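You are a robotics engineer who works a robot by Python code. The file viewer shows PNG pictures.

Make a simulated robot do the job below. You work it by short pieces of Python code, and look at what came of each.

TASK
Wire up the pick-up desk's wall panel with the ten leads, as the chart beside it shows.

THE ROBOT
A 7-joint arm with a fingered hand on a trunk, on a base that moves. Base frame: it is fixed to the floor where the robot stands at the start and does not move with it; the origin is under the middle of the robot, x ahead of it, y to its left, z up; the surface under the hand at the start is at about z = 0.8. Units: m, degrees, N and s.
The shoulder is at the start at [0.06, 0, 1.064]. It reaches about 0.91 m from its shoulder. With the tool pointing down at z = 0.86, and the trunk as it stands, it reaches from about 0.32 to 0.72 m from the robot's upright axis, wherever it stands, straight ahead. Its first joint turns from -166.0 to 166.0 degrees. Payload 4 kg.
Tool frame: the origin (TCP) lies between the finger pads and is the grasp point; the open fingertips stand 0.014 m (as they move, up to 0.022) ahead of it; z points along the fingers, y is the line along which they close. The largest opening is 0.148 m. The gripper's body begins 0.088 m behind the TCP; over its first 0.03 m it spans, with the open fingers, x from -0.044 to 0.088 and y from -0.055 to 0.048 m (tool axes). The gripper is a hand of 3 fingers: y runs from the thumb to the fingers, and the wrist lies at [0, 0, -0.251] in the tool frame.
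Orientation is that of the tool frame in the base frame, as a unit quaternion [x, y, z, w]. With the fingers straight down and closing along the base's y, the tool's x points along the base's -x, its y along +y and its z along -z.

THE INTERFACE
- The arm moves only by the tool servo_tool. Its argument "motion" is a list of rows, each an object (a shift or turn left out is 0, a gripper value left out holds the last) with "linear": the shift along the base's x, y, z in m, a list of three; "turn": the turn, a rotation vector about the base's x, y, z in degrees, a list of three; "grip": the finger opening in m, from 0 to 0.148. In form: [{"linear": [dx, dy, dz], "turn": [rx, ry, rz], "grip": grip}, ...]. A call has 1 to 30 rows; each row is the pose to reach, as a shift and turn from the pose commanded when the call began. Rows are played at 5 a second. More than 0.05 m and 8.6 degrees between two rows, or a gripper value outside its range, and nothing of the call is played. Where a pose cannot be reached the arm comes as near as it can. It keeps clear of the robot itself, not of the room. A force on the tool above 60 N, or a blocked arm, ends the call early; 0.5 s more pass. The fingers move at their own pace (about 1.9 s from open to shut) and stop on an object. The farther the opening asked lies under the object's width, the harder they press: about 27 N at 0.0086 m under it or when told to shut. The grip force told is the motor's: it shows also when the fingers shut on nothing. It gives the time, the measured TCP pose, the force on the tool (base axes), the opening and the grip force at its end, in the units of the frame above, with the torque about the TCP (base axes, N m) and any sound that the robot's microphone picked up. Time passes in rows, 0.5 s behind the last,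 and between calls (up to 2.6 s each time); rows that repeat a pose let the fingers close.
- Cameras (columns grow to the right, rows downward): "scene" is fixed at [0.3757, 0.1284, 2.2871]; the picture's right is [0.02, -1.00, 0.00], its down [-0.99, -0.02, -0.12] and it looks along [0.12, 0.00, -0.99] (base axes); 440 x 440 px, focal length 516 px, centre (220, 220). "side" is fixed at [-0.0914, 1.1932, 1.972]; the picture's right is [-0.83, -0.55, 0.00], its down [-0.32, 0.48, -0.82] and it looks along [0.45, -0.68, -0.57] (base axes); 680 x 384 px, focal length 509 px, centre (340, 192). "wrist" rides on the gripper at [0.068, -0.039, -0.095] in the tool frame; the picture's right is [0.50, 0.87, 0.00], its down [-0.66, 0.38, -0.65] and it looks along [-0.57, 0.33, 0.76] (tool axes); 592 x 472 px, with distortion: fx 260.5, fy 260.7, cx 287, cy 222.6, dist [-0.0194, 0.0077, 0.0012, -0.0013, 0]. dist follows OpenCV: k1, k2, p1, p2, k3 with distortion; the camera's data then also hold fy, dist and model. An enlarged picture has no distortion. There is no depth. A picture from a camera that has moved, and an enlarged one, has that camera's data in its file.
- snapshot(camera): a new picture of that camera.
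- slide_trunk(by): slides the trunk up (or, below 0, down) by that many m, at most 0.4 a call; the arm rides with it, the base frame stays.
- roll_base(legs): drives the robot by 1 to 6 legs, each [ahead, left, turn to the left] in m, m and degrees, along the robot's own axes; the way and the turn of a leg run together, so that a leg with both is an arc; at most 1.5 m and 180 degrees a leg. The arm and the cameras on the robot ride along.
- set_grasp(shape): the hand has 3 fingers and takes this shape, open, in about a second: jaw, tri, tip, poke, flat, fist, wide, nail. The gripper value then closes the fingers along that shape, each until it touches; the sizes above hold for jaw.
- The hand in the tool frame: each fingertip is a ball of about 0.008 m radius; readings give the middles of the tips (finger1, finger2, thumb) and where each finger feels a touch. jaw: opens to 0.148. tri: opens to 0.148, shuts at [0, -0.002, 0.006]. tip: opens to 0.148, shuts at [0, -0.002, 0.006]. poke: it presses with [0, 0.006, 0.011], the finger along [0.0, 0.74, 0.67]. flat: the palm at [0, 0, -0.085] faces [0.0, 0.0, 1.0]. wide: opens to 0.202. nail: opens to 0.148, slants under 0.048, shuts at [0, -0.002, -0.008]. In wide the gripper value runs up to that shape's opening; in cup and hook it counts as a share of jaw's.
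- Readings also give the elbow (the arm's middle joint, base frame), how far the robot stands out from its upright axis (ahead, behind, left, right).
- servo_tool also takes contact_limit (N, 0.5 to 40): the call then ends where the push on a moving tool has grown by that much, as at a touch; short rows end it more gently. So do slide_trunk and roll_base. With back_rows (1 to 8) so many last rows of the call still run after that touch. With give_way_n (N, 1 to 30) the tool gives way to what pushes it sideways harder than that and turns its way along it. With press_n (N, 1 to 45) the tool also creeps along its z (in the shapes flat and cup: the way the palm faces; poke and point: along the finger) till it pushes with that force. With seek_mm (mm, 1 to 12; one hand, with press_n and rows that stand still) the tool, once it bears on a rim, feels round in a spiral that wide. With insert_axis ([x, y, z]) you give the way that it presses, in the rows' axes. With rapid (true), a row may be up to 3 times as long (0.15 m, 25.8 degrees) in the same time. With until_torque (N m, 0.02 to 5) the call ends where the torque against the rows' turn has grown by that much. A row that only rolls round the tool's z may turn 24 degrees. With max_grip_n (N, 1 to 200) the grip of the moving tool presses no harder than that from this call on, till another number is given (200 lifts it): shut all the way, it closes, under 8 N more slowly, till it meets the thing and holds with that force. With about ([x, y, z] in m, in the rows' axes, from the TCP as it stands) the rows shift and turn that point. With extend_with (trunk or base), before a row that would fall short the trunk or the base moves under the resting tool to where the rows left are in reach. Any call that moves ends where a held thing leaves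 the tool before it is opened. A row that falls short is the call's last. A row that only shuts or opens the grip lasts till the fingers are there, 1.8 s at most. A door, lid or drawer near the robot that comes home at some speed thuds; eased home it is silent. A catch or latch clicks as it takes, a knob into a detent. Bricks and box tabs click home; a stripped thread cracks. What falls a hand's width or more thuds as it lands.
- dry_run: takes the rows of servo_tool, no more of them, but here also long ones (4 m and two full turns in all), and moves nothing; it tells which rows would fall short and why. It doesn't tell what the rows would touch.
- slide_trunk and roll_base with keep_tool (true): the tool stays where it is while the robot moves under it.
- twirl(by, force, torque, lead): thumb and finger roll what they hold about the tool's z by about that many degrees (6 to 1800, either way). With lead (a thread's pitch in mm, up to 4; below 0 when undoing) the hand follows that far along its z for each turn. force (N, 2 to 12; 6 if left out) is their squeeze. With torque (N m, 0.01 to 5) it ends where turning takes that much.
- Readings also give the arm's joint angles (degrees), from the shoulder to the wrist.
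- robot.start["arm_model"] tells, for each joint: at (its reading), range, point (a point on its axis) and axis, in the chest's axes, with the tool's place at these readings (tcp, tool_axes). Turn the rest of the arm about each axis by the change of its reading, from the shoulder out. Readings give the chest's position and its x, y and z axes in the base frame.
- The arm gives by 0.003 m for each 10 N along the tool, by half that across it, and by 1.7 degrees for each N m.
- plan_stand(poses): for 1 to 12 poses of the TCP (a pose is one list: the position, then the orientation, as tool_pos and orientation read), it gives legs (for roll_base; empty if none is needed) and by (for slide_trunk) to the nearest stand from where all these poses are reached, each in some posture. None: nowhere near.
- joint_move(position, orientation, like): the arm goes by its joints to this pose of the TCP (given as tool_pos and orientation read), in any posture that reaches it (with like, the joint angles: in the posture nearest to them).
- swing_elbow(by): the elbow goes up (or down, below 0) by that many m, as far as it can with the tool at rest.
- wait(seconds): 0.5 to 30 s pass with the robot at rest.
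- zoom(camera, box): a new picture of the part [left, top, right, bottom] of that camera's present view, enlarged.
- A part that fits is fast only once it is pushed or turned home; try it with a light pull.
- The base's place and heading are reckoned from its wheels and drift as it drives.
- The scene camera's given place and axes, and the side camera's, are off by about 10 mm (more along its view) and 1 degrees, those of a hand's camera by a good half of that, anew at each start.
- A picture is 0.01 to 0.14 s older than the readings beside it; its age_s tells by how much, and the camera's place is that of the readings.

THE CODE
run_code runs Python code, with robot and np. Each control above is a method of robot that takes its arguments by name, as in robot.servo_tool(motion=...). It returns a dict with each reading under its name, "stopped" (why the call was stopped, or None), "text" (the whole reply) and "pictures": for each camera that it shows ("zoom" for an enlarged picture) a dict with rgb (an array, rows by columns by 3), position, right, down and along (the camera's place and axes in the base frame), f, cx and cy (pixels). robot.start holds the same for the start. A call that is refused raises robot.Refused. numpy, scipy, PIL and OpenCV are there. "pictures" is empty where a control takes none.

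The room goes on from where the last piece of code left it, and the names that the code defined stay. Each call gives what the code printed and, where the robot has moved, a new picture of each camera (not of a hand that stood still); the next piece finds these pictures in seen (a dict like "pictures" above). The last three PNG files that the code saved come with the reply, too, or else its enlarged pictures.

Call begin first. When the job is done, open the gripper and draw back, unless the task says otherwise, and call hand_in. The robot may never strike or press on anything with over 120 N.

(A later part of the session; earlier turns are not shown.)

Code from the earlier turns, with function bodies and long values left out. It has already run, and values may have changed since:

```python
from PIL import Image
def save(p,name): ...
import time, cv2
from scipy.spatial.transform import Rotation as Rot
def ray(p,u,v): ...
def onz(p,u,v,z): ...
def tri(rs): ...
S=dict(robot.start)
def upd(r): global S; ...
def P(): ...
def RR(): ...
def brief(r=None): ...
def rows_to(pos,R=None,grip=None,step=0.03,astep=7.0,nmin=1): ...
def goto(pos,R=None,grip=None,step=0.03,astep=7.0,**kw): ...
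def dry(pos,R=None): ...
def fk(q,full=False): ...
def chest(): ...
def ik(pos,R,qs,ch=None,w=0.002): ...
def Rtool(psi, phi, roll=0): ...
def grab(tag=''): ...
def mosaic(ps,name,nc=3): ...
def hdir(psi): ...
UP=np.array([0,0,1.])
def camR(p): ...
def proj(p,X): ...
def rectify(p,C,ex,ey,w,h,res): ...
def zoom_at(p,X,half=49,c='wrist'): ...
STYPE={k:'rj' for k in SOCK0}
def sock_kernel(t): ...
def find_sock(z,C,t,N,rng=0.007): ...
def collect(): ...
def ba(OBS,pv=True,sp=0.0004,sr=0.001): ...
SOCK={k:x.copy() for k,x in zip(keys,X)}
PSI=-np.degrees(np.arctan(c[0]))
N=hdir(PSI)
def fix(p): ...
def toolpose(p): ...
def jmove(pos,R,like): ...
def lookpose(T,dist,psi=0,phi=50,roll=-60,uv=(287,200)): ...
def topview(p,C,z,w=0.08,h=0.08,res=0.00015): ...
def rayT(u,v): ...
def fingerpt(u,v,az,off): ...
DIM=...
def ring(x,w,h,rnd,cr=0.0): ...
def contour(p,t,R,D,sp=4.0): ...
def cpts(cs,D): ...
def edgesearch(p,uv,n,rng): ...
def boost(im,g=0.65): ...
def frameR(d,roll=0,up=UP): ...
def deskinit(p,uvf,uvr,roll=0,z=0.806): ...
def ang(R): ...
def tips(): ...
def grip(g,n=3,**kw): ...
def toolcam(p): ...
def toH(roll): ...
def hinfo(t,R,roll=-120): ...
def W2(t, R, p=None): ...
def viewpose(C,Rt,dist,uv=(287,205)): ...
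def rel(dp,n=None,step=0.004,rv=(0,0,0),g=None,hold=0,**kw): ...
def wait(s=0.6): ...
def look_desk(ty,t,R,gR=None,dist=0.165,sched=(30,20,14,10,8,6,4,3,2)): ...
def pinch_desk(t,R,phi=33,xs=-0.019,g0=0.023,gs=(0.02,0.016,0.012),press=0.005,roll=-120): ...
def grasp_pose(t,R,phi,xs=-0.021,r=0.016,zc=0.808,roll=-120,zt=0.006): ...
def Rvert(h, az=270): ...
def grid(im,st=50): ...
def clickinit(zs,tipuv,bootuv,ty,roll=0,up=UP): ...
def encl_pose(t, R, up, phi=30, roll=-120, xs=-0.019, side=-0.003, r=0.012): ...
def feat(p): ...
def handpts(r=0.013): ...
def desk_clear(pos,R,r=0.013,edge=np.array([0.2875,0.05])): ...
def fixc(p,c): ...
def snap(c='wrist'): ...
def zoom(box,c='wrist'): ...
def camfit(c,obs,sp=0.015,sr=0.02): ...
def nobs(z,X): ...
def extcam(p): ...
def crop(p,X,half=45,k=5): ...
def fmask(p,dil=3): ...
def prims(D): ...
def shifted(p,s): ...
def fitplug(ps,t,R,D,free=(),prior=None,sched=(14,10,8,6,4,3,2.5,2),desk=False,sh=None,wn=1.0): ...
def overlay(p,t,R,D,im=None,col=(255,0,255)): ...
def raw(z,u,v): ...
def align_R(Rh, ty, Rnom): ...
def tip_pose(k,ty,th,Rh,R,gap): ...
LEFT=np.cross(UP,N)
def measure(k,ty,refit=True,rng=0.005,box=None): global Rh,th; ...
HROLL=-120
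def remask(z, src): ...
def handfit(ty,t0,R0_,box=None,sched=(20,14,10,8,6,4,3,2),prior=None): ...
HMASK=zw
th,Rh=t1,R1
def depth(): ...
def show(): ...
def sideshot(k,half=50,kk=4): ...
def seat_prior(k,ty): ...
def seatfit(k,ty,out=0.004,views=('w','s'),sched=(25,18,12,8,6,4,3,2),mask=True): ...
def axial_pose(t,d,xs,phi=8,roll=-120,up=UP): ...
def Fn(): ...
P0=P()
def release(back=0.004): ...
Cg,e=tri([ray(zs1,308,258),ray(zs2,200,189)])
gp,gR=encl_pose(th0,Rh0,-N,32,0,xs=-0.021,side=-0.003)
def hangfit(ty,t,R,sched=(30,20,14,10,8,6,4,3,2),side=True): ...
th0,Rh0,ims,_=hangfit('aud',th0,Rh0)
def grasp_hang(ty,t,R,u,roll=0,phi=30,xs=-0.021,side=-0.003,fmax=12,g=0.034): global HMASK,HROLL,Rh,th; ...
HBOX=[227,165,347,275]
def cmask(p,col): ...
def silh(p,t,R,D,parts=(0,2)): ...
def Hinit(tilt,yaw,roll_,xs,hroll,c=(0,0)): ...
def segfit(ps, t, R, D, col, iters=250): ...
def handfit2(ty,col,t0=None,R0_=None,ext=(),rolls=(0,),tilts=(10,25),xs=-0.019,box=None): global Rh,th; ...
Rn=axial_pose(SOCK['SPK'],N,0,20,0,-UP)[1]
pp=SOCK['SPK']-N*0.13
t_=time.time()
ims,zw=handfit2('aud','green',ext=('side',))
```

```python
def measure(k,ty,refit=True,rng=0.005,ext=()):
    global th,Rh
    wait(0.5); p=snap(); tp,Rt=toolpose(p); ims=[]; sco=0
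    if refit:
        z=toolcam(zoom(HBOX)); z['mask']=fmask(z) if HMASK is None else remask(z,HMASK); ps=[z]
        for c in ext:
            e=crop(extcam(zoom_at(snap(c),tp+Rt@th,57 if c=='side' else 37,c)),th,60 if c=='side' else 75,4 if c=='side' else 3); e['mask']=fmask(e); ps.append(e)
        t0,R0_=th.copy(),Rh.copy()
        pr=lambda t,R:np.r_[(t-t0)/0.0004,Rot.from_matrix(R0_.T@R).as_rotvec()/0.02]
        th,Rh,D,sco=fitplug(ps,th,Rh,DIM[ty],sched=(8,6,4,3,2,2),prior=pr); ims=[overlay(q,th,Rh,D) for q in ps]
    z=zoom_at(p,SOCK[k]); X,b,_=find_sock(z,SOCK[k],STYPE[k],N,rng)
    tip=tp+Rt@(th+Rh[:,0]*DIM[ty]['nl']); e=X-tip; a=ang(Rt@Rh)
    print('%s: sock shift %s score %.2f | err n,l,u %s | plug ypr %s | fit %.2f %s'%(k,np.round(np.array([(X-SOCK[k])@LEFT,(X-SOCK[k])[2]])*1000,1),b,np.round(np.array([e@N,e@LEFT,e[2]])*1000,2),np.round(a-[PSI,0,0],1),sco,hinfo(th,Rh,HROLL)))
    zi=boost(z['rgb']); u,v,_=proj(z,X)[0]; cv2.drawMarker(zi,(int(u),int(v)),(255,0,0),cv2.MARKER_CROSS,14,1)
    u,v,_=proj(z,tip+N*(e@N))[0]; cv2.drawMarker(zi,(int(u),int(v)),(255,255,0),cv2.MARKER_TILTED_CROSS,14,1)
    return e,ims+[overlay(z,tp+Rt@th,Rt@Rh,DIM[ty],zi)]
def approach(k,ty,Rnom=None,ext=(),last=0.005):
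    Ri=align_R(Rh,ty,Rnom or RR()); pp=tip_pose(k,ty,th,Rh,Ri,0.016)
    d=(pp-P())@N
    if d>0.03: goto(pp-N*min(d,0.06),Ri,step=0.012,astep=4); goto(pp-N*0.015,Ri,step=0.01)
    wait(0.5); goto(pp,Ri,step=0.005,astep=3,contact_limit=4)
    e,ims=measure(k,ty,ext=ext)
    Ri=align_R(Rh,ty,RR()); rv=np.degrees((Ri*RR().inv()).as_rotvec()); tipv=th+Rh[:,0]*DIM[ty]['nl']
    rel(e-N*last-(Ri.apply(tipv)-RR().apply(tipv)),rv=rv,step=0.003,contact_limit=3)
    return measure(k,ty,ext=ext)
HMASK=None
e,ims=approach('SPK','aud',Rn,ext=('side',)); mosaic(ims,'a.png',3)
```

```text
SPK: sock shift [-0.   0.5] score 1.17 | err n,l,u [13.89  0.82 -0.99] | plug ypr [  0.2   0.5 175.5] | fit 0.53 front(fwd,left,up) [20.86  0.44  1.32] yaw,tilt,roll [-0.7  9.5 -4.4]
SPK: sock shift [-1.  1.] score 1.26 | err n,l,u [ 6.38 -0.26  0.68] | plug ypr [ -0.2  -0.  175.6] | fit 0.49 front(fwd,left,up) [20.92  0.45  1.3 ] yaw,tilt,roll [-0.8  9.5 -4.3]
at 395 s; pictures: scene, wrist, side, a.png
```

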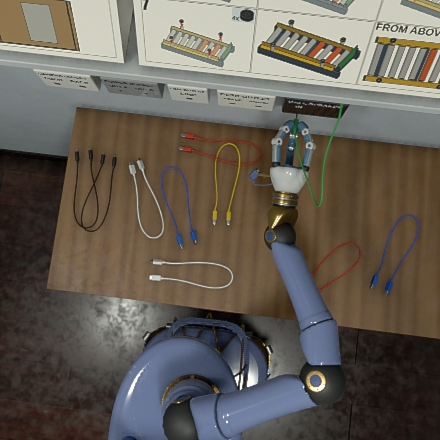

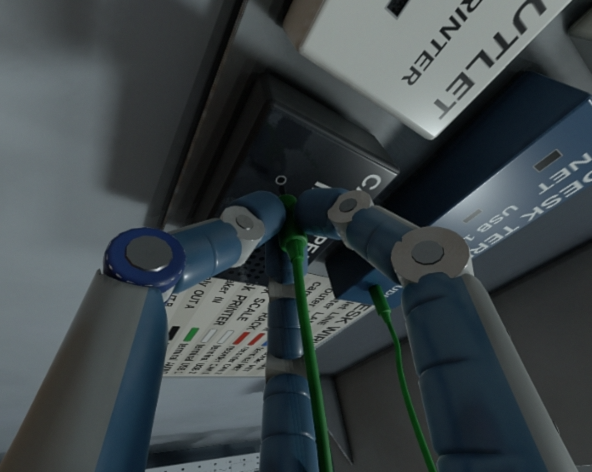

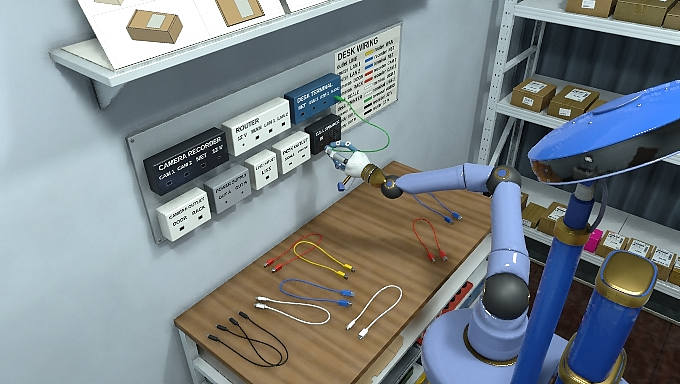

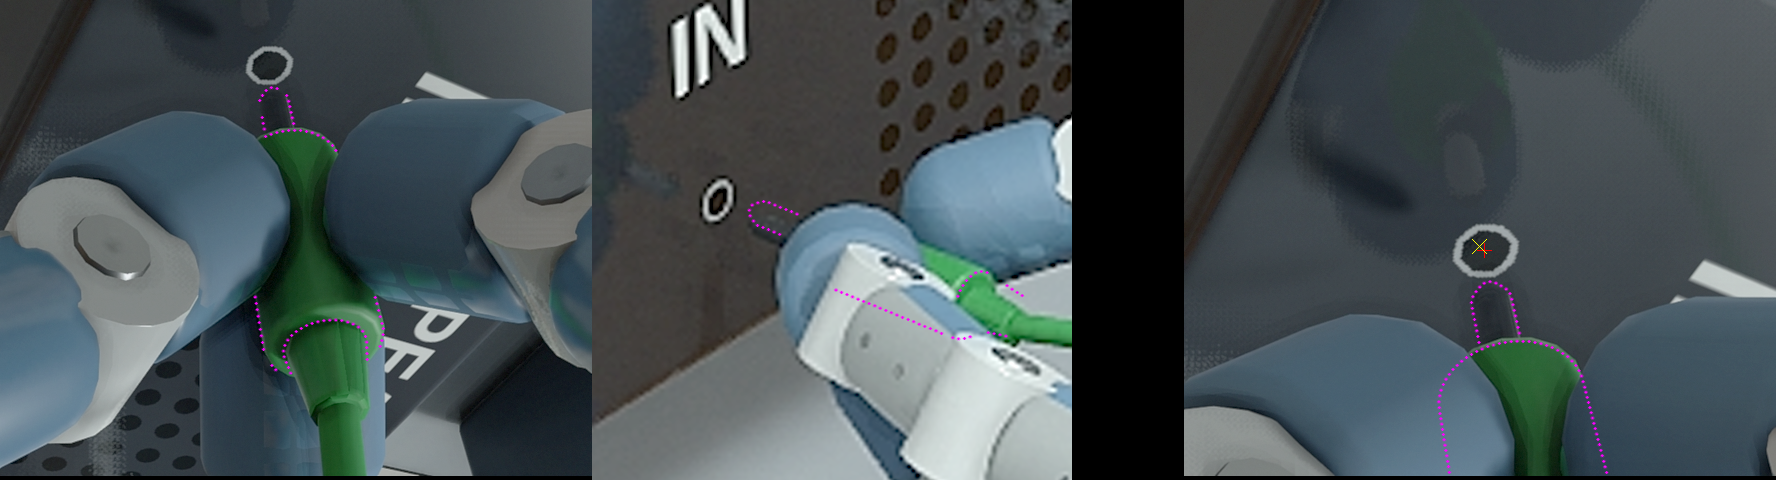

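```python
def snapped(): return 'snap' in S['text'] or 'click' in S['text']
def enter(k,ty,e,deep=0.004,gain=0.8):
    global P0,GAP
    GAP=e@N; lat=(e-N*GAP)*gain
    rel(lat,hold=1); wait(0.5); P0=P()+N*GAP
    rel(N*(GAP+deep),step=0.0012,contact_limit=3); st=S['stopped']; wait(0.6); show(); print(depth(),'STOP' if st else '')
    return not st
def push(n=8,fmax=16,st=0.002,maxadv=1):
    got=False
    for i in range(n):
        rel(N*st,step=0.001,hold=2,contact_limit=12); F=np.array(S.get('mean force',S['contact_force']))
        print('   ',depth(),np.round([F@N,F@LEFT,F[2]],1),'gap',S['finger_gap'],'SNAP' if snapped() else '',(S['stopped'] or '')[:50])
        if snapped(): got=True
        if S['stopped'] or Fn()>fmax or (got and Fn()>13) or (P()-P0)@N>maxadv: break
    return got
ok=enter('SPK','aud',e); ims=[sideshot('SPK',60,3)]
if ok: got=push(9,17,maxadv=0.019)
ims+=[sideshot('SPK',60,3),boost(zoom(HBOX)['rgb'])[:360,100:460]]; mosaic(ims,'a.png',3)
```

```text
t 398.5 pos [0.741, -0.0056, 1.1317] F(n,l,u) [-1.5 -0.   0.7] gap 0.0098 gf 12.3 r [11.6 10.8 10.1] touch XXX
adv 3.1 
    adv 4.7 [-2.7 -0.2  0.5] gap 0.0098  
    adv 7.1 [-2.2 -0.6  0.1] gap 0.0099  
    adv 8.2 [-3.7 -0.6 -0.2] gap 0.0099  
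    adv 10.3 [-7.1 -0.1 -0.9] gap 0.0099  
    adv 10.0 [-8.6 -1.1 -1. ] gap 0.01  
    adv 10.4 [-11.2  -0.8  -0.8] gap 0.0098  
    adv 15.2 [-8.9  0.  -0.9] gap 0.0098 SNAP 
    adv 15.4 [-10.3  -0.9  -1.6] gap 0.0098  
    adv 15.8 [-14.5  -1.   -2.6] gap 0.0098
at 407 s; pictures: scene, wrist, side, a.png
```

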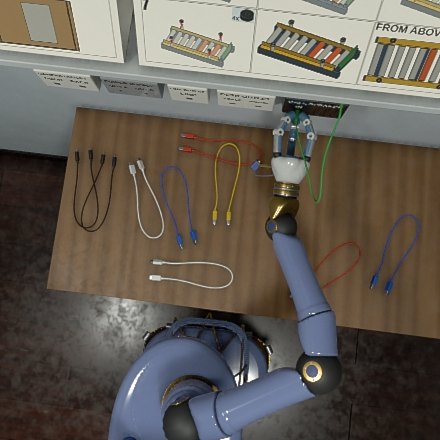

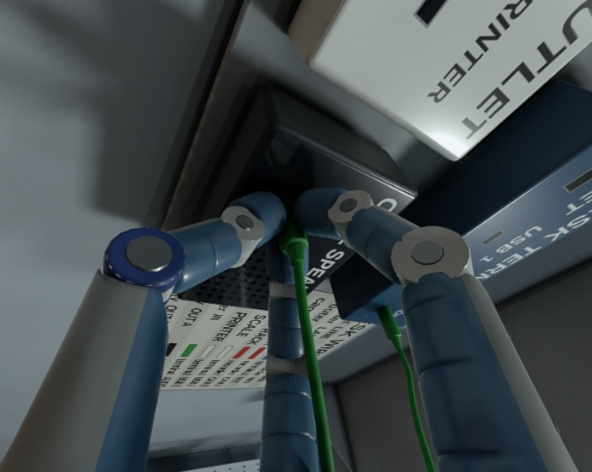

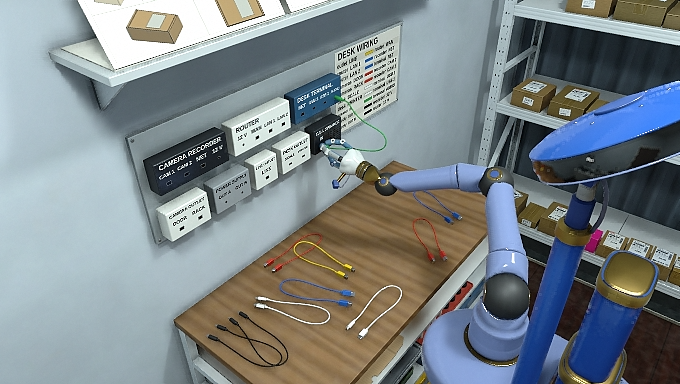

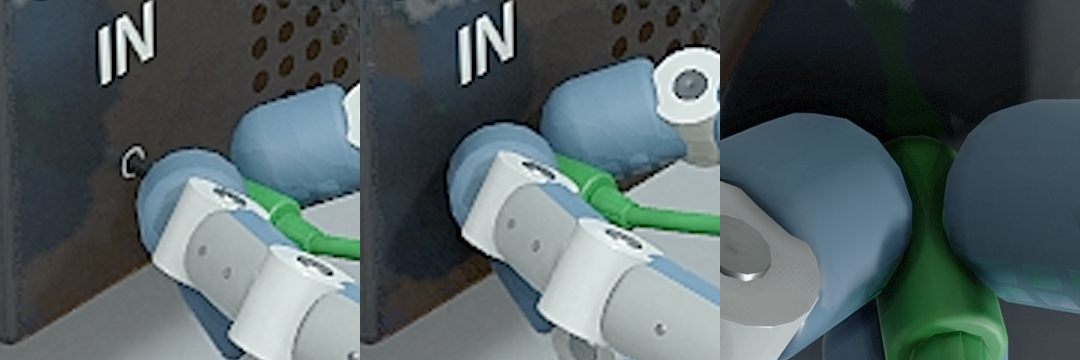

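```python
release()
rel(-N*0.04-UP*0.012,step=0.006,contact_limit=3); show(); a=zoom([280,80,420,200],'side')
rel(-N*0.08-UP*0.03+LEFT*0.03,step=0.008,contact_limit=3); show(); wait(1); b=zoom([280,80,420,200],'side')
ts,Rs,ims=seatfit('SPK','aud',0.0005,views=('s',),sched=(10,6,4,3,2))
mosaic([a,b]+ims,'a.png',2)
```

```text
t 408.5 pos [0.7532, -0.0068, 1.1324] F(n,l,u) [-8.8  0.4 -1.8] gap 0.0098 gf 12.2 r [11.9 10.8 10.1] touch XXX
t 414.6 pos [0.7045, -0.0021, 1.12] F(n,l,u) [-0.6  0.9  0. ] gap 0.0359 gf 0.1 r [25.4 24.5 24.1] touch ---
t 418.6 pos [0.6284, 0.0369, 1.0906] F(n,l,u) [-0.4 -0.3 -0.5] gap 0.0359 gf 0.0 r [25.4 24.5 24.1] touch ---
SPK: out -0.4 mm, yaw,pitch,roll [1.7 1.2 3.6], score 0.45
at 420 s; pictures: scene, wrist, side, a.png
```

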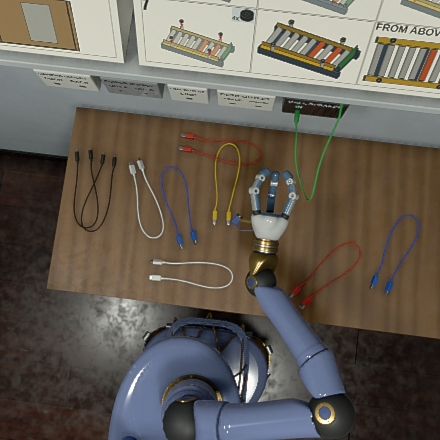

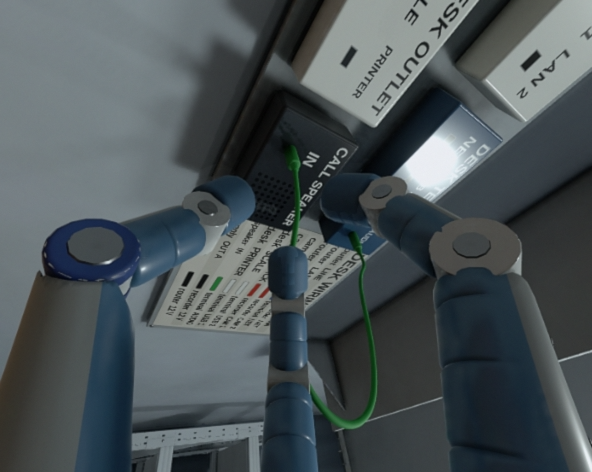

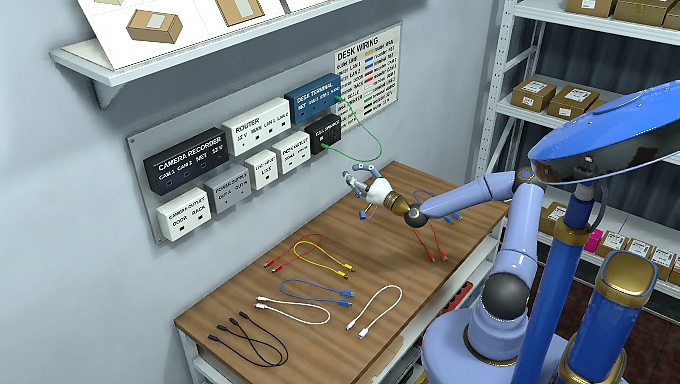

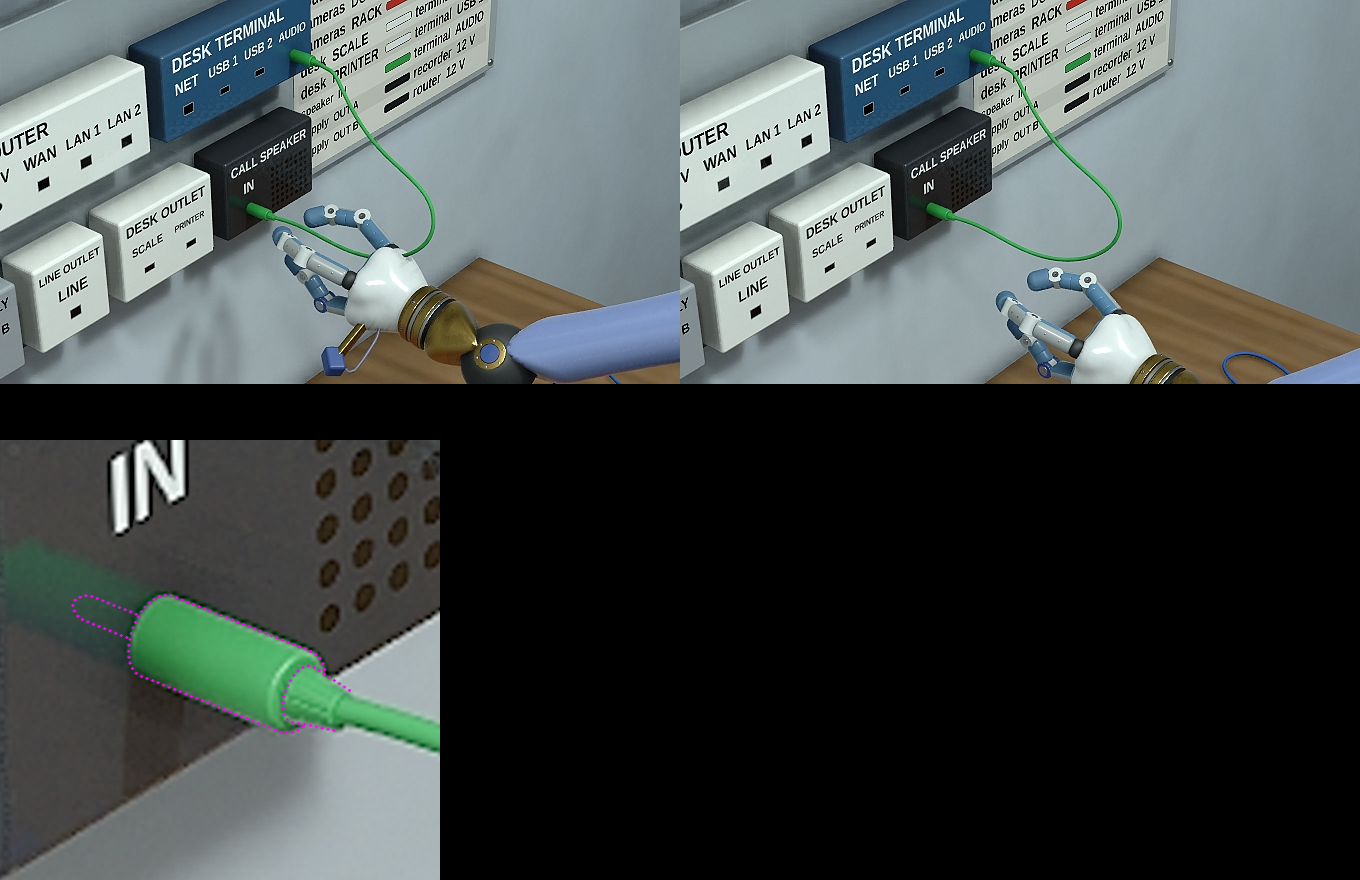

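```python
def ring(x,w,h,rnd,cr=0.0):
    if rnd:
        a=np.arange(32)*np.pi/16; return np.c_[np.full(32,x),w/2*np.cos(a),h/2*np.sin(a)]
    a=(np.arange(4)[:,None]*np.pi/2+np.linspace(0,np.pi/2,5)).ravel(); sy=np.repeat([1,-1,-1,1],5); sz=np.repeat([1,1,-1,-1],5)
    return np.c_[np.full(20,x),sy*(w/2-cr)+cr*np.cos(a),sz*(h/2-cr)+cr*np.sin(a)]
_contour=contour
def contour(p,t,R,D,sp=4.0):
    cs=_contour(p,t,R,D,sp)
    if D['rnd'] or len(cs)==0: return cs
    pr=prims(D); uv=[proj(p,q@R.T+t)[:,:2] for q in pr]; cl=R.T@(np.array(p['position'])-t); out=[]
    polys=[cv2.convexHull(u.astype(np.float32)) for u in uv]; dist=np.linalg.norm(cl); mg=0.15*dist
    def add(k,a,b,occ):
        A,B=uv[k][a],uv[k][b]; l=np.linalg.norm(B-A)
        if l<sp: return
        n=np.array([B[1]-A[1],A[0]-B[0]])/l
        for f in np.arange(sp/2,l,sp)/l:
            X=A+(B-A)*f
            if any(cv2.pointPolygonTest(polys[j],(float(X[0]),float(X[1])),True)>-2 for j in occ): continue
            out.append((k,a,b,f,n[0],n[1]))
    for c,(sy,sz) in enumerate([(1,1),(-1,1),(-1,-1),(1,-1)]):
        if sy*cl[1]>mg and sz*cl[2]>mg:
            add(0,2*20+5*c+2,3*20+5*c+2,[]); add(1,5*c+2,20+5*c+2,[] if cl[0]>0 else [0])
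    for c,nrm in enumerate([(0,1),(-1,0),(0,-1),(1,0)]):   # side face between corner c and c+1
        if nrm[0]*cl[1]+nrm[1]*cl[2]>mg:
            a,b=5*c+4,(5*c+5)%20
            if cl[0]<-D['L']-mg: add(0,20+a,20+b,[2])
            if cl[0]>mg: add(0,80+a,80+b,[1])
    return np.vstack([cs,np.array(out)]) if out else cs
rel(-N*0.08+LEFT*0.12,step=0.02)
jmove([0.55,0.3,1.05],Rtool(10,50,-90),[0,10,0,110,0,10,90]); grip(0.09,3)
pc=snap('scene'); Cw=onz(pc,137,167,0.806); print(Cw); zs=[]
for o in [(20,50,-60),(20,45,-130)]:
    Rv_=Rtool(*o); jmove(viewpose(Cw,Rv_,0.2),Rv_,[-15,35,0,100,0,10,180+o[2]]); wait(0.6); z=zoom([212,145,362,265]); z['mask']=fmask(z); zs.append(z)
mosaic([boost(z['rgb']) for z in zs],'a.png',2)
```

```text
[0.7135 0.416  0.806 ]
at 431 s; pictures: scene, wrist, side, a.png
```

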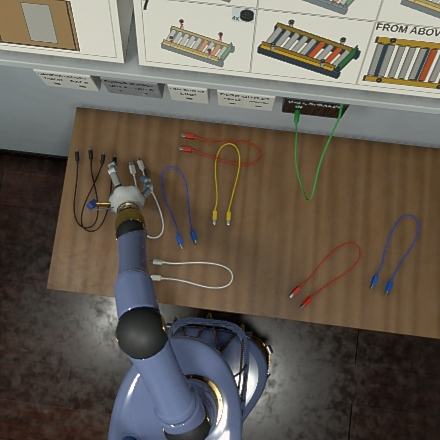

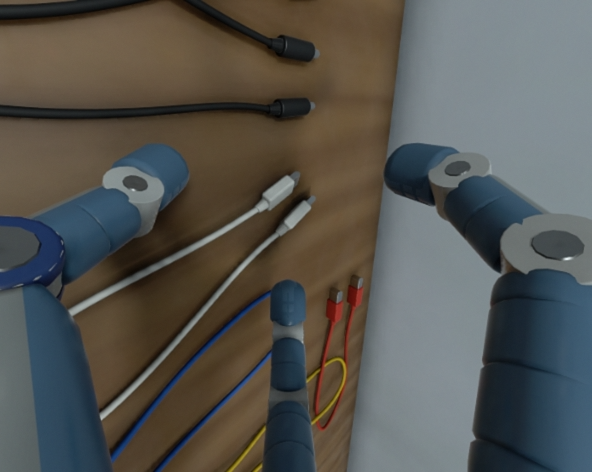

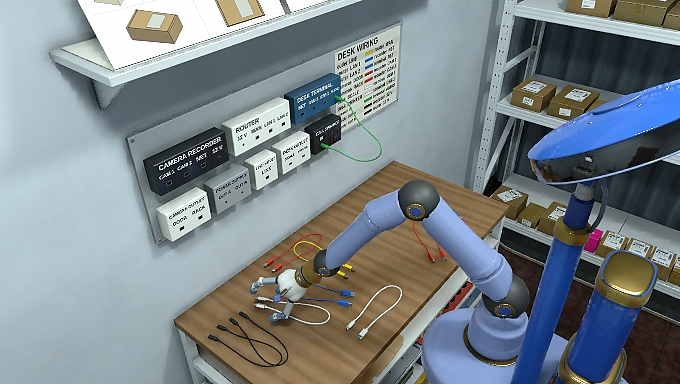

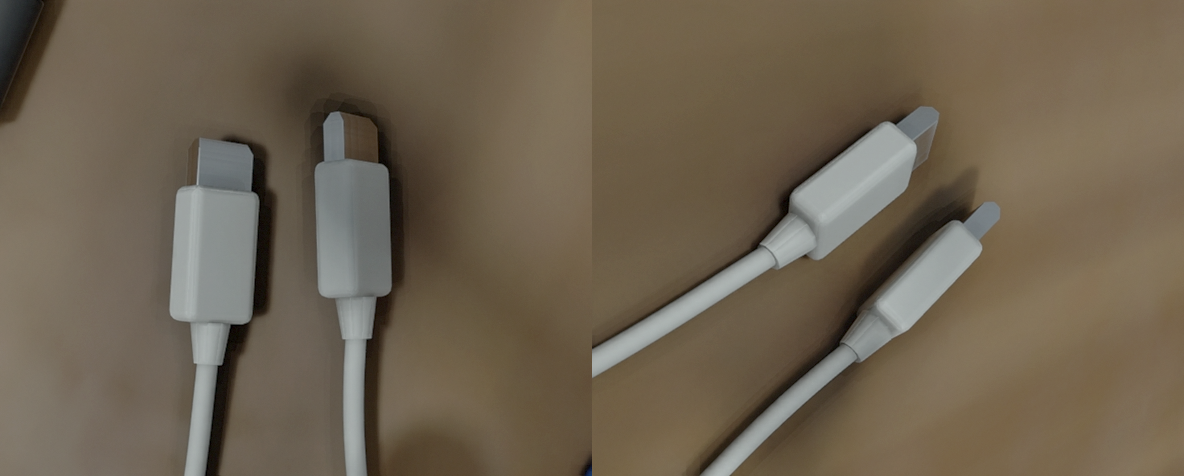

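```python
WP=[];ims=[None,None]
DIM['usb'].update(nl=0.011,ch=0.0012,cl=0.0018)
for tipuv,bootuv,rolls in [([(221,143),(335,116)],[(208,364),(178,257)],(20,-20)),([(350,116),(399,206)],[(356,339),(259,352)],(55,-55))]:
    best=None
    for ro in rolls:
        t,R=clickinit(zs,tipuv,bootuv,'usb',ro)
        t,R,D,sco=fitplug(zs,t,R,DIM['usb'],sched=(10,8,6,4,3))
        if best is None or sco>best[3]: best=(t,R,D,sco)
    t,R,D,sco=fitplug(zs,best[0],best[1],DIM['usb'],free=('W','H','nl','nw','nh','b0','b1'),sched=(5,4,3,2,2))
    print(t,ang(R),{k:round(float(v)*1000,2) for k,v in D.items()},sco, (prims(D)[0]@R.T+t)[:,2].min())
    WP.append((t,R,D)); ims=[overlay(z,t,R,D,im) for z,im in zip(zs,ims)]
mosaic(ims,'a.png',2)
```

```text
len 0.04378828030840552 0.045 [0.0009 0.0009] [0. 0.]
len 0.04378828030840552 0.045 [0.0009 0.0009] [0. 0.]
[0.7177 0.4316 0.8049] [16.2 -0.7  0.3] {'L': 26.0, 'W': 16.1, 'H': 6.68, 'nl': 9.55, 'nw': 12.38, 'nh': 3.45, 'rnd': 0.0, 'b0': 8.08, 'b1': 5.57, 'bl': 8.0, 'ch': 1.2, 'cl': 1.8} 0.6049711234062105 0.8015550042222727
len 0.0434326220224644 0.045 [0.0008 0.0008] [0. 0.]
len 0.0434326220224644 0.045 [0.0008 0.0008] [0. 0.]
[0.7311 0.409  0.8082] [21.6  0.3 52.9] {'L': 26.0, 'W': 14.56, 'H': 8.98, 'nl': 9.05, 'nw': 12.05, 'nh': 4.69, 'rnd': 0.0, 'b0': 8.06, 'b1': 5.68, 'bl': 8.0, 'ch': 1.2, 'cl': 1.8} 0.8477419216832714 0.8001633396360088
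at 431 s; pictures: a.png
```

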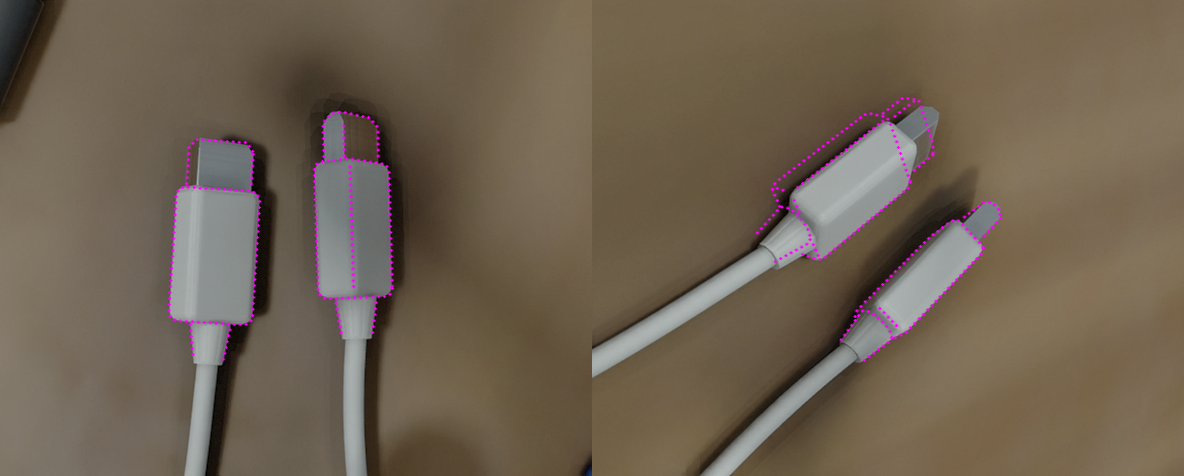

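```python
DIM['usb'].update(W=0.0148,H=0.009,nl=0.009,nw=0.012,nh=0.0046)
def nudge(path,psi,z=0.8105,phi=68):
    Rs_=Rtool(psi,phi,-60); off=Rs_.apply([-0.071,0.041,0.006])
    pts=[np.array([p[0],p[1],z])-off for p in path]
    goto(pts[0]+UP*0.05,Rs_,grip=0.148,max_grip_n=200); grip(0.148,3); goto(pts[0]+UP*0.015,Rs_,step=0.012); wait(0.5); goto(pts[0],Rs_,step=0.003,contact_limit=3); show()
    for p in pts[1:]: goto(p,Rs_,step=0.005,contact_limit=5)
    rel(UP*0.05,step=0.012)
def deskmap(C,w=0.3,h=0.3,res=0.0005,c='scene',tick=0.05):
    p=snap(c); u,v,d=proj(p,[C[0],C[1],0.806])[0]; half=max(w,h)*0.56*p['f']/d
    z=zoom_at(p,[C[0],C[1],0.806],min(half,219) if c=='scene' else half*1.6,c); im=boost(topview(z,C,0.806,w,h,res),0.75); ny,nx=im.shape[:2]
    for x in np.arange(np.ceil((C[0]-h/2)/tick)*tick,C[0]+h/2,tick):
        v=int(round(ny//2-(x-C[0])/res)); cv2.putText(im,'%.2f'%x,(2,v+4),0,0.4,(255,255,255),1)
        for y in np.arange(np.ceil((C[1]-w/2)/tick)*tick,C[1]+w/2,tick):
            u=int(round(nx//2-(y-C[1])/res)); cv2.drawMarker(im,(u,v),(255,255,255),cv2.MARKER_CROSS,5,1); cv2.putText(im,'%.2f'%y,(u-14,ny-4),0,0.4,(255,255,255),1)
    return im
z=zs[0]; a=onz(z,200,470,0.803); b=onz(z,356,470,0.803); print(a,b)
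t,R,D=WP[1]; d=R[:,0]; l=np.cross(UP,d)
m=(a+b)/2-d*0.01
nudge([m,m-l*0.012,m-l*0.03+d*0.025,m-l*0.04+d*0.035],20)
goto([0.5,0.45,1.0],Rtool(20,60,-120),grip=0.06)
Image.fromarray(deskmap([0.68,0.4])).save('a.png')
```

```text
[0.6643 0.4165 0.803 ] [0.6747 0.3874 0.803 ]
t 437.6 pos [0.7293, 0.4228, 0.8459] F(n,l,u) [ 0.  -0.1 -0.4] gap 0.1473 gf 0.1 r [81.9 81.8 82. ] touch ---
at 445 s; pictures: scene, wrist, side, a.png
```

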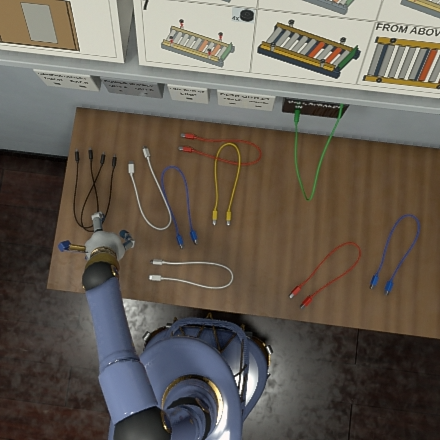

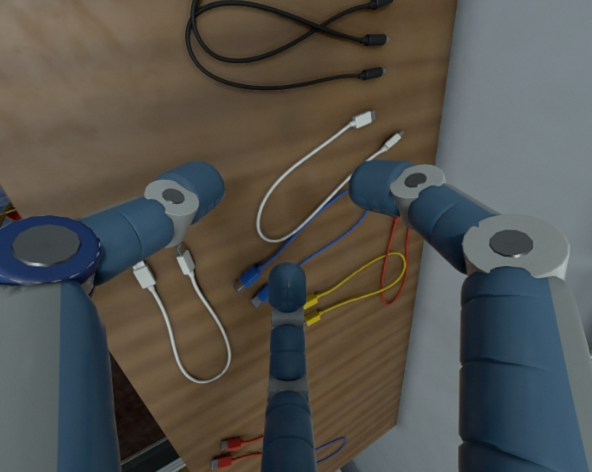

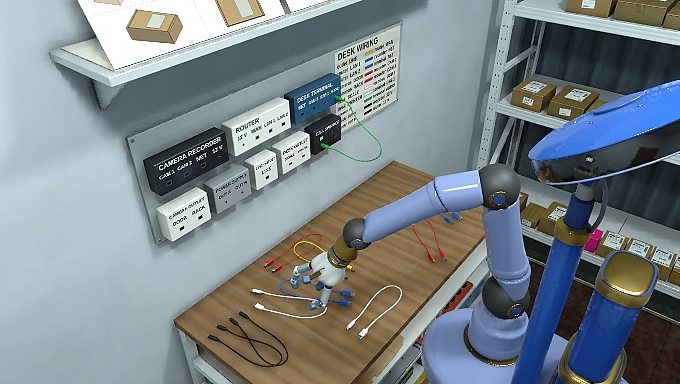

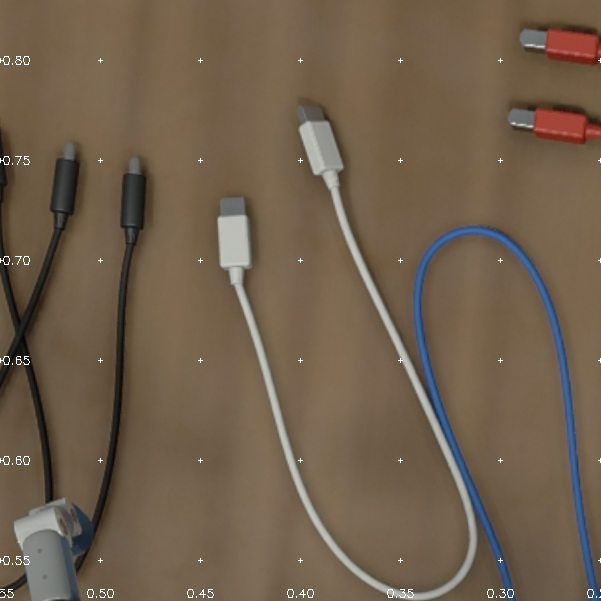

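```python
def look_desk(ty,t,R,gR=None,dist=0.165,rolls=(0,30,60,90,120,150),col=None,side=False,like=None):
    if gR is None: gR=Rtool(ang(R)[0],33,-120)
    vp=viewpose(t-R[:,0]*0.012,gR,dist)
    if like is not None: grip(0.06,2,max_grip_n=200); jmove(vp+UP*0.05,gR,like)
    goto(vp,gR,grip=0.06,max_grip_n=200); grip(0.06,2); wait(0.5)
    z=zoom([217,150,357,262]); z['mask']=fmask(z); ps=[z]
    if side:
        e=crop(zoom_at(snap('side'),t,57,'side'),t-R[:,0]*0.01,55,4); e['mask']=fmask(e); ps.append(e)
    if DIM[ty]['rnd']: rolls=(0,)
    res=[]
    if col: 
        t,R,f=segfit(ps[:1],t,frameR(R[:,0],45),DIM[ty],col); R=frameR(R[:,0]*[1,1,0]); o,d=ray(z,*proj(z,t)[0,:2]); t=o+d*(0.807-o[2])/d[2]
    for ro in rolls:
        t1,R1,D,sco=fitplug(ps,t,frameR(R[:,0],ro),DIM[ty],desk=True,sched=(20,14,10,8,6,4,3,2)); res.append((sco,t1,R1,[p['SH'].copy() for p in ps]))
    res.sort(key=lambda r:-r[0]); sco,t,R,SH=res[0]
    for p,s_ in zip(ps,SH): p['SH']=s_
    print('desk fit',t,ang(R),[(round(r[0],2),int(ang(r[2])[2])) for r in res])
    return t,R,[overlay(p,t,R,DIM[ty]) for p in ps],z
tw,Rw,ims,_=look_desk('usb',np.array([0.77,0.393,0.807]),frameR(hdir(20))); mosaic(ims,'a.png',2)
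```

```text
desk fit [0.7689 0.3929 0.8084] [18.8  0.6 48.9] [(0.81, 48), (0.7, 57), (0.69, 57), (0.25, -36), (0.24, 137), (0.23, 138)]
at 449 s; pictures: scene, wrist, side, a.png
```

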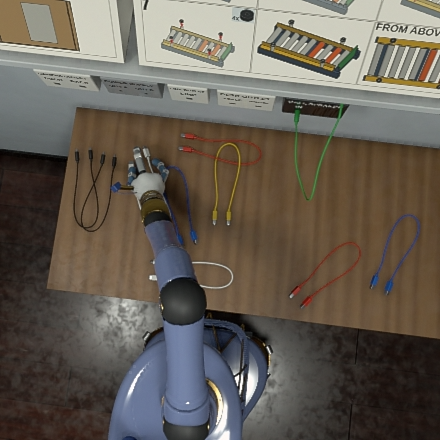

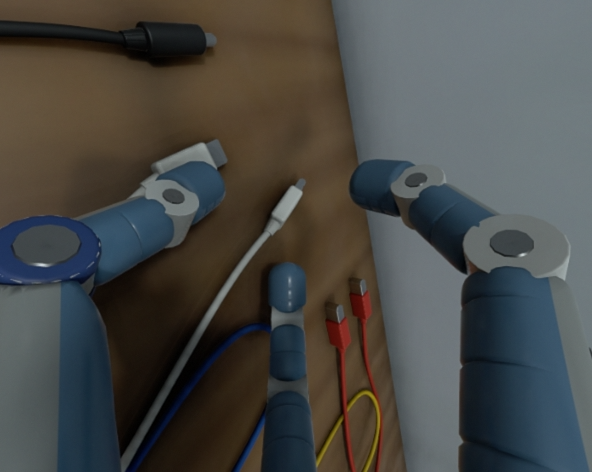

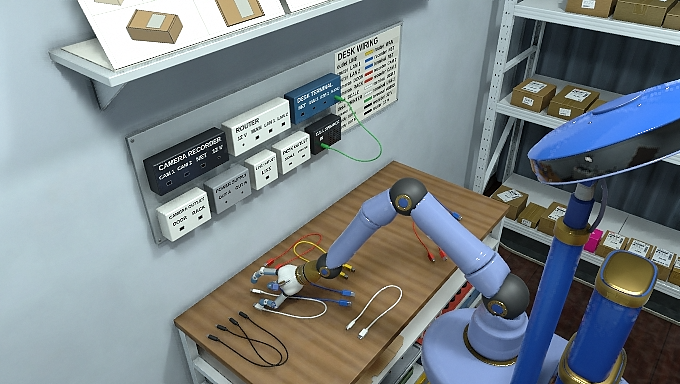

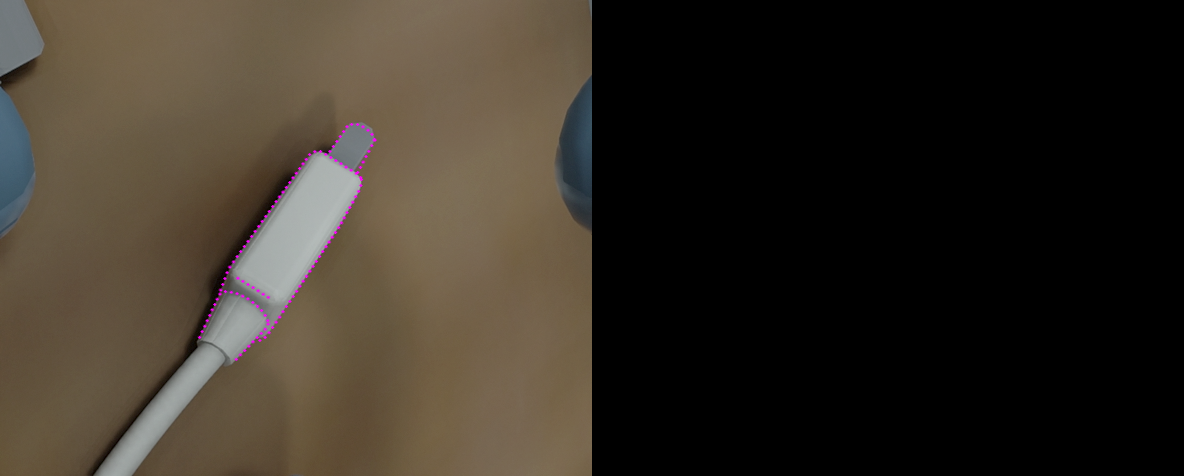

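```python
def pinch_desk(t,R,phi=33,xs=-0.019,g0=0.027,press=0.005,roll=-120,fmax=10,g1=0.021):
    global HMASK,HROLL
    gp,gR=grasp_pose(t,R,phi,xs=xs,r=0.014,roll=roll)
    goto(gp+[0,0,0.03],gR,grip=g0,max_grip_n=200); grip(g0,2)
    goto(gp+[0,0,0.012],gR,step=0.005); wait(0.5)
    goto(gp+[0,0,-0.002],gR,step=0.002,contact_limit=2.5); show(); print('  above plan %.1f'%((P()-gp)[2]*1000))
    rel([0,0,-press],n=3,g=g1,hold=1); show()
    rel([0,0,-0.002],n=2,g=0.0,hold=4,max_grip_n=fmax); show()
    HMASK=None; HROLL=roll
    return gp,gR
gp,gR=pinch_desk(tw,Rw); im1=boost(zoom(HBOX)['rgb'])
rel([0,0,0.025]); wait(1); show(); im2=boost(zoom(HBOX)['rgb'])
mosaic([im1,im2],'a.png',2)
```

```text
STOPPED stopped in row 7: the force on the tool changed by as much as was asked; the commanded pose now lies on the row's line, as far along as the tool got
t 453.7 pos [0.7494, 0.3874, 0.8211] F(n,l,u) [-0.5 -0.6  2.7] gap 0.0275 gf 0.1 r [20.4 21.2 21.1] touch --X
  stopped: stopped in row 7: the force on the tool changed by as much as was aske
  above plan 4.0
t 455.0 pos [0.7488, 0.3857, 0.8167] F(n,l,u) [ 0.1 -0.5  2.5] gap 0.0173 gf 2.2 r [ 9.9 11.9 12.9] touch -XX
t 456.4 pos [0.7494, 0.3866, 0.8162] F(n,l,u) [-0.5 -0.2  4.7] gap 0.0153 gf 9.6 r [ 8.2 10.6 11.6] touch XXX
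t 459.2 pos [0.7476, 0.386, 0.8385] F(n,l,u) [-0.3  0.  -0.1] gap 0.0136 gf 8.8 r [ 7.5 11.2 12.3] touch XXX
at 459 s; pictures: scene, wrist, side, a.png
```

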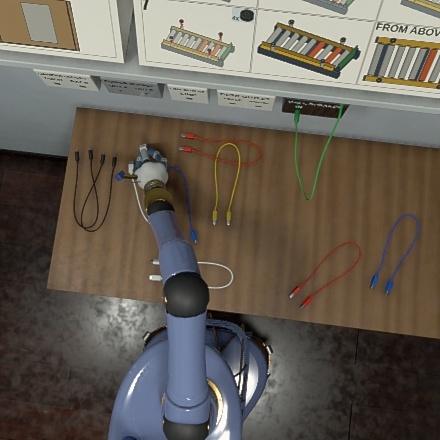

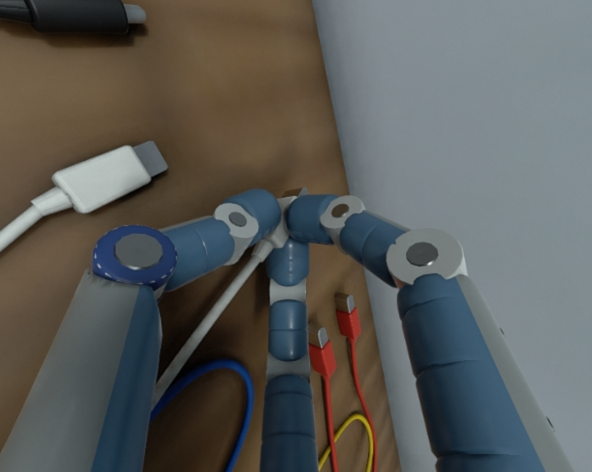

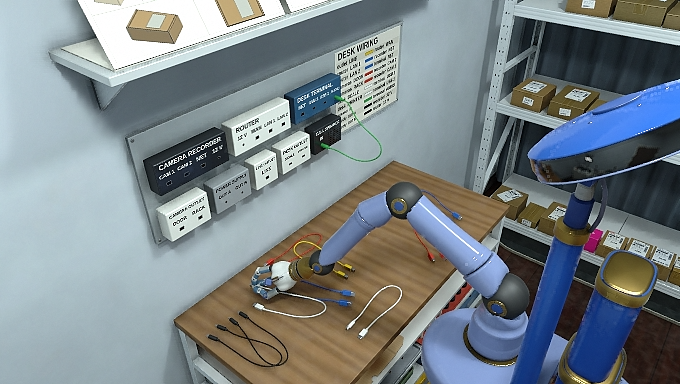

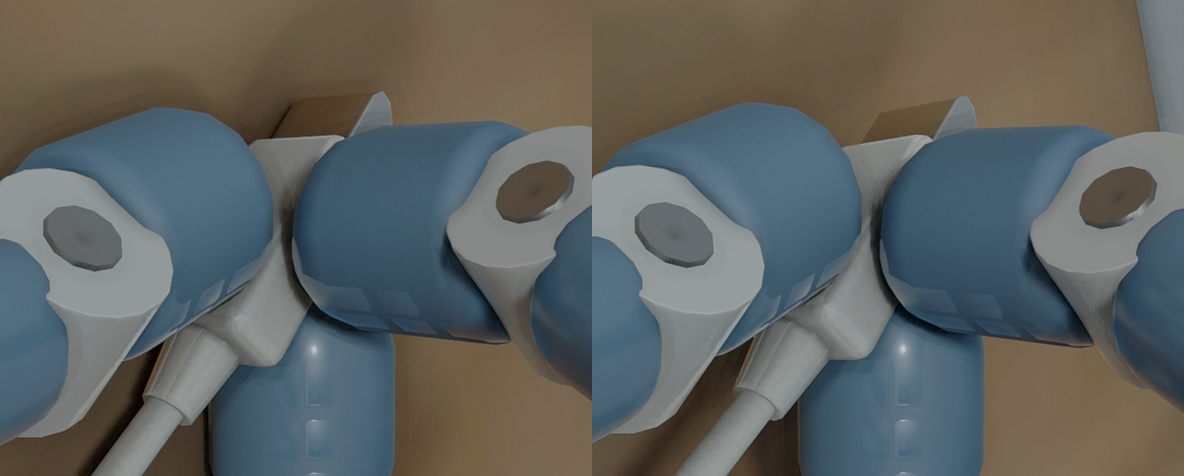

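```python
rel(UP*0.10-N*0.03,step=0.01); show()
goto([0.62,0.33,1.15],step=0.012); goto([0.58,0.28,1.29],Rtool(55,40,-120),step=0.012,astep=5); wait(2); show()
ims,zw=handfit2('usb','white',*Hinit(32,0,90,-0.018,-120,(0,-0.005)),ext=('side',)); mosaic(ims,'a.png',2)
```

```text
t 461.9 pos [0.7201, 0.3901, 0.9388] F(n,l,u) [-0.8 -1.1 -0.2] gap 0.0146 gf 9.9 r [ 7.5 10.9 12.6] touch XXX
t 471.6 pos [0.5806, 0.2796, 1.2911] F(n,l,u) [ 0.1  0.1 -0.3] gap 0.0141 gf 10.1 r [ 9.1 10.2 12.6] touch XXX
in hand front(fwd,left,up) [22.19  0.13 -0.47] yaw,tilt,roll [-2.2 24.9 90.1] 0.36 -0.27 [array([0., 0.])]
at 472 s; pictures: scene, wrist, side, a.png
```

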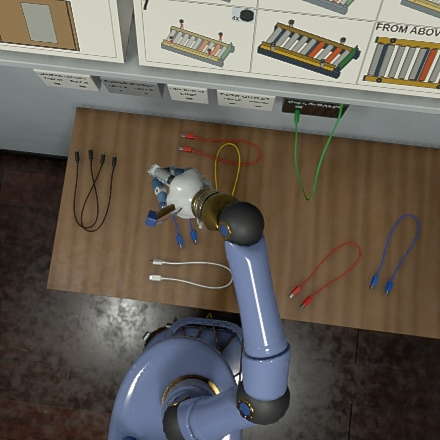

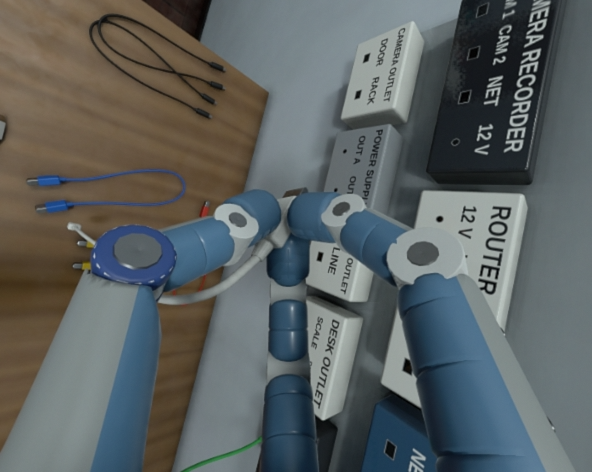

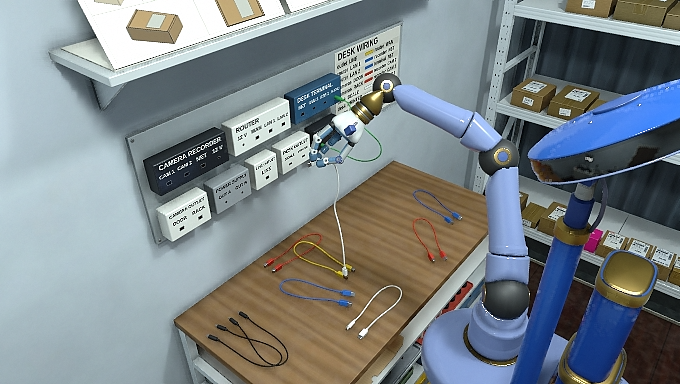

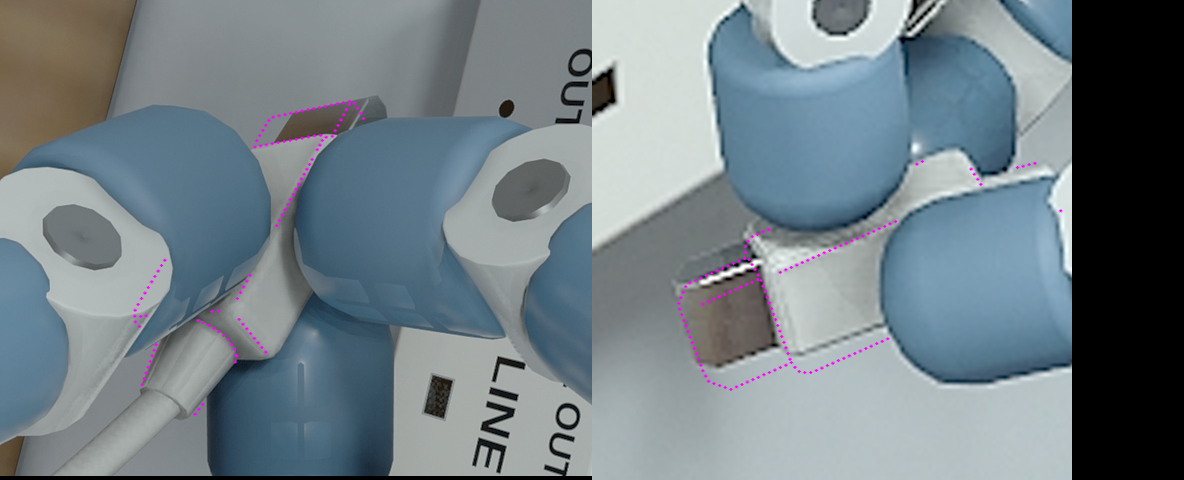

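```python
def jointmask(z):
    m=np.zeros(z['rgb'].shape[:2],np.uint8); k=z['f']/260.5
    for u,v,r in [(238,221,23),(341,210,21)]: cv2.circle(m,(int((u-287)*k+z['cx']),int((v-222.6)*k+z['cy'])),int(r*k),1,-1)
    return m
def handviews(ext=(),box=None,C=(0,0,0.014)):
    z=toolcam(zoom(box or HBOX)); z['mask']=(fmask(z)|jointmask(z)) if HMASK is None else remask(z,HMASK); ps=[z]
    Cw=P()+RR().apply(C)
    for c in ext:
        e=crop(extcam(zoom_at(snap(c),Cw,57 if c=='side' else 37,c)),C,58 if c=='side' else 78,4 if c=='side' else 3); e['mask']=fmask(e); ps.append(e)
    return ps
def multifit(ps,ty,t0,R0_,n=12,st=0.0012,sa=5,sr=8,seed=0,sched=(24,16,11,8,6,4,3,2),keep=3):
    rg=np.random.default_rng(seed); res=[]; cen=np.array([-0.008,0,0])
    for i in range(n):
        R=R0_@Rot.from_rotvec(np.radians(rg.normal(size=3)*[sr,sa,sa])*(i>0)).as_matrix(); t=t0+R0_@cen-R@cen+rg.normal(size=3)*st*(i>0)
        try: t,R,D,sco=fitplug(ps,t,R,DIM[ty],sched=sched)
        except Exception as ex: continue
        res.append((sco,t,R,[p['SH'].copy() for p in ps]))
    res.sort(key=lambda r:-r[0]); sco,t,R,SH=res[0]
    for p,s_ in zip(ps,SH): p['SH']=s_
    return t,R,res
def handfit3(ty,t0,R0_,ext=(),ps=None,**kw):
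    global th,Rh,HPS
    ps=ps or handviews(ext); HPS=ps
    th,Rh,res=multifit(ps,ty,t0,R0_,**kw)
    for r in res[:3]: print('   ',hinfo(r[1],r[2],HROLL),round(r[0],2),[np.round(s_*1000,1) for s_ in r[3][1:]])
    return [overlay(p,th,Rh,DIM[ty]) for p in ps]
t_=time.time(); ims=handfit3('usb',*Hinit(30,0,90,-0.019,-120,(0,-0.005)),ext=('side',)); print(time.time()-t_); mosaic(ims,'a.png',2)
```

```text
front(fwd,left,up) [21.4  -0.23  2.23] yaw,tilt,roll [-1.4 31.5 83.6] 0.57 [array([-0.4,  0.1])]
    front(fwd,left,up) [21.3  -0.27  2.31] yaw,tilt,roll [-1.5 31.6 86. ] 0.55 [array([-0.4,  0. ])]
    front(fwd,left,up) [21.5  -0.37  2.16] yaw,tilt,roll [-1.5 31.6 86.9] 0.55 [array([-0.4,  0.3])]
9.392513275146484
at 473 s; pictures: a.png
```

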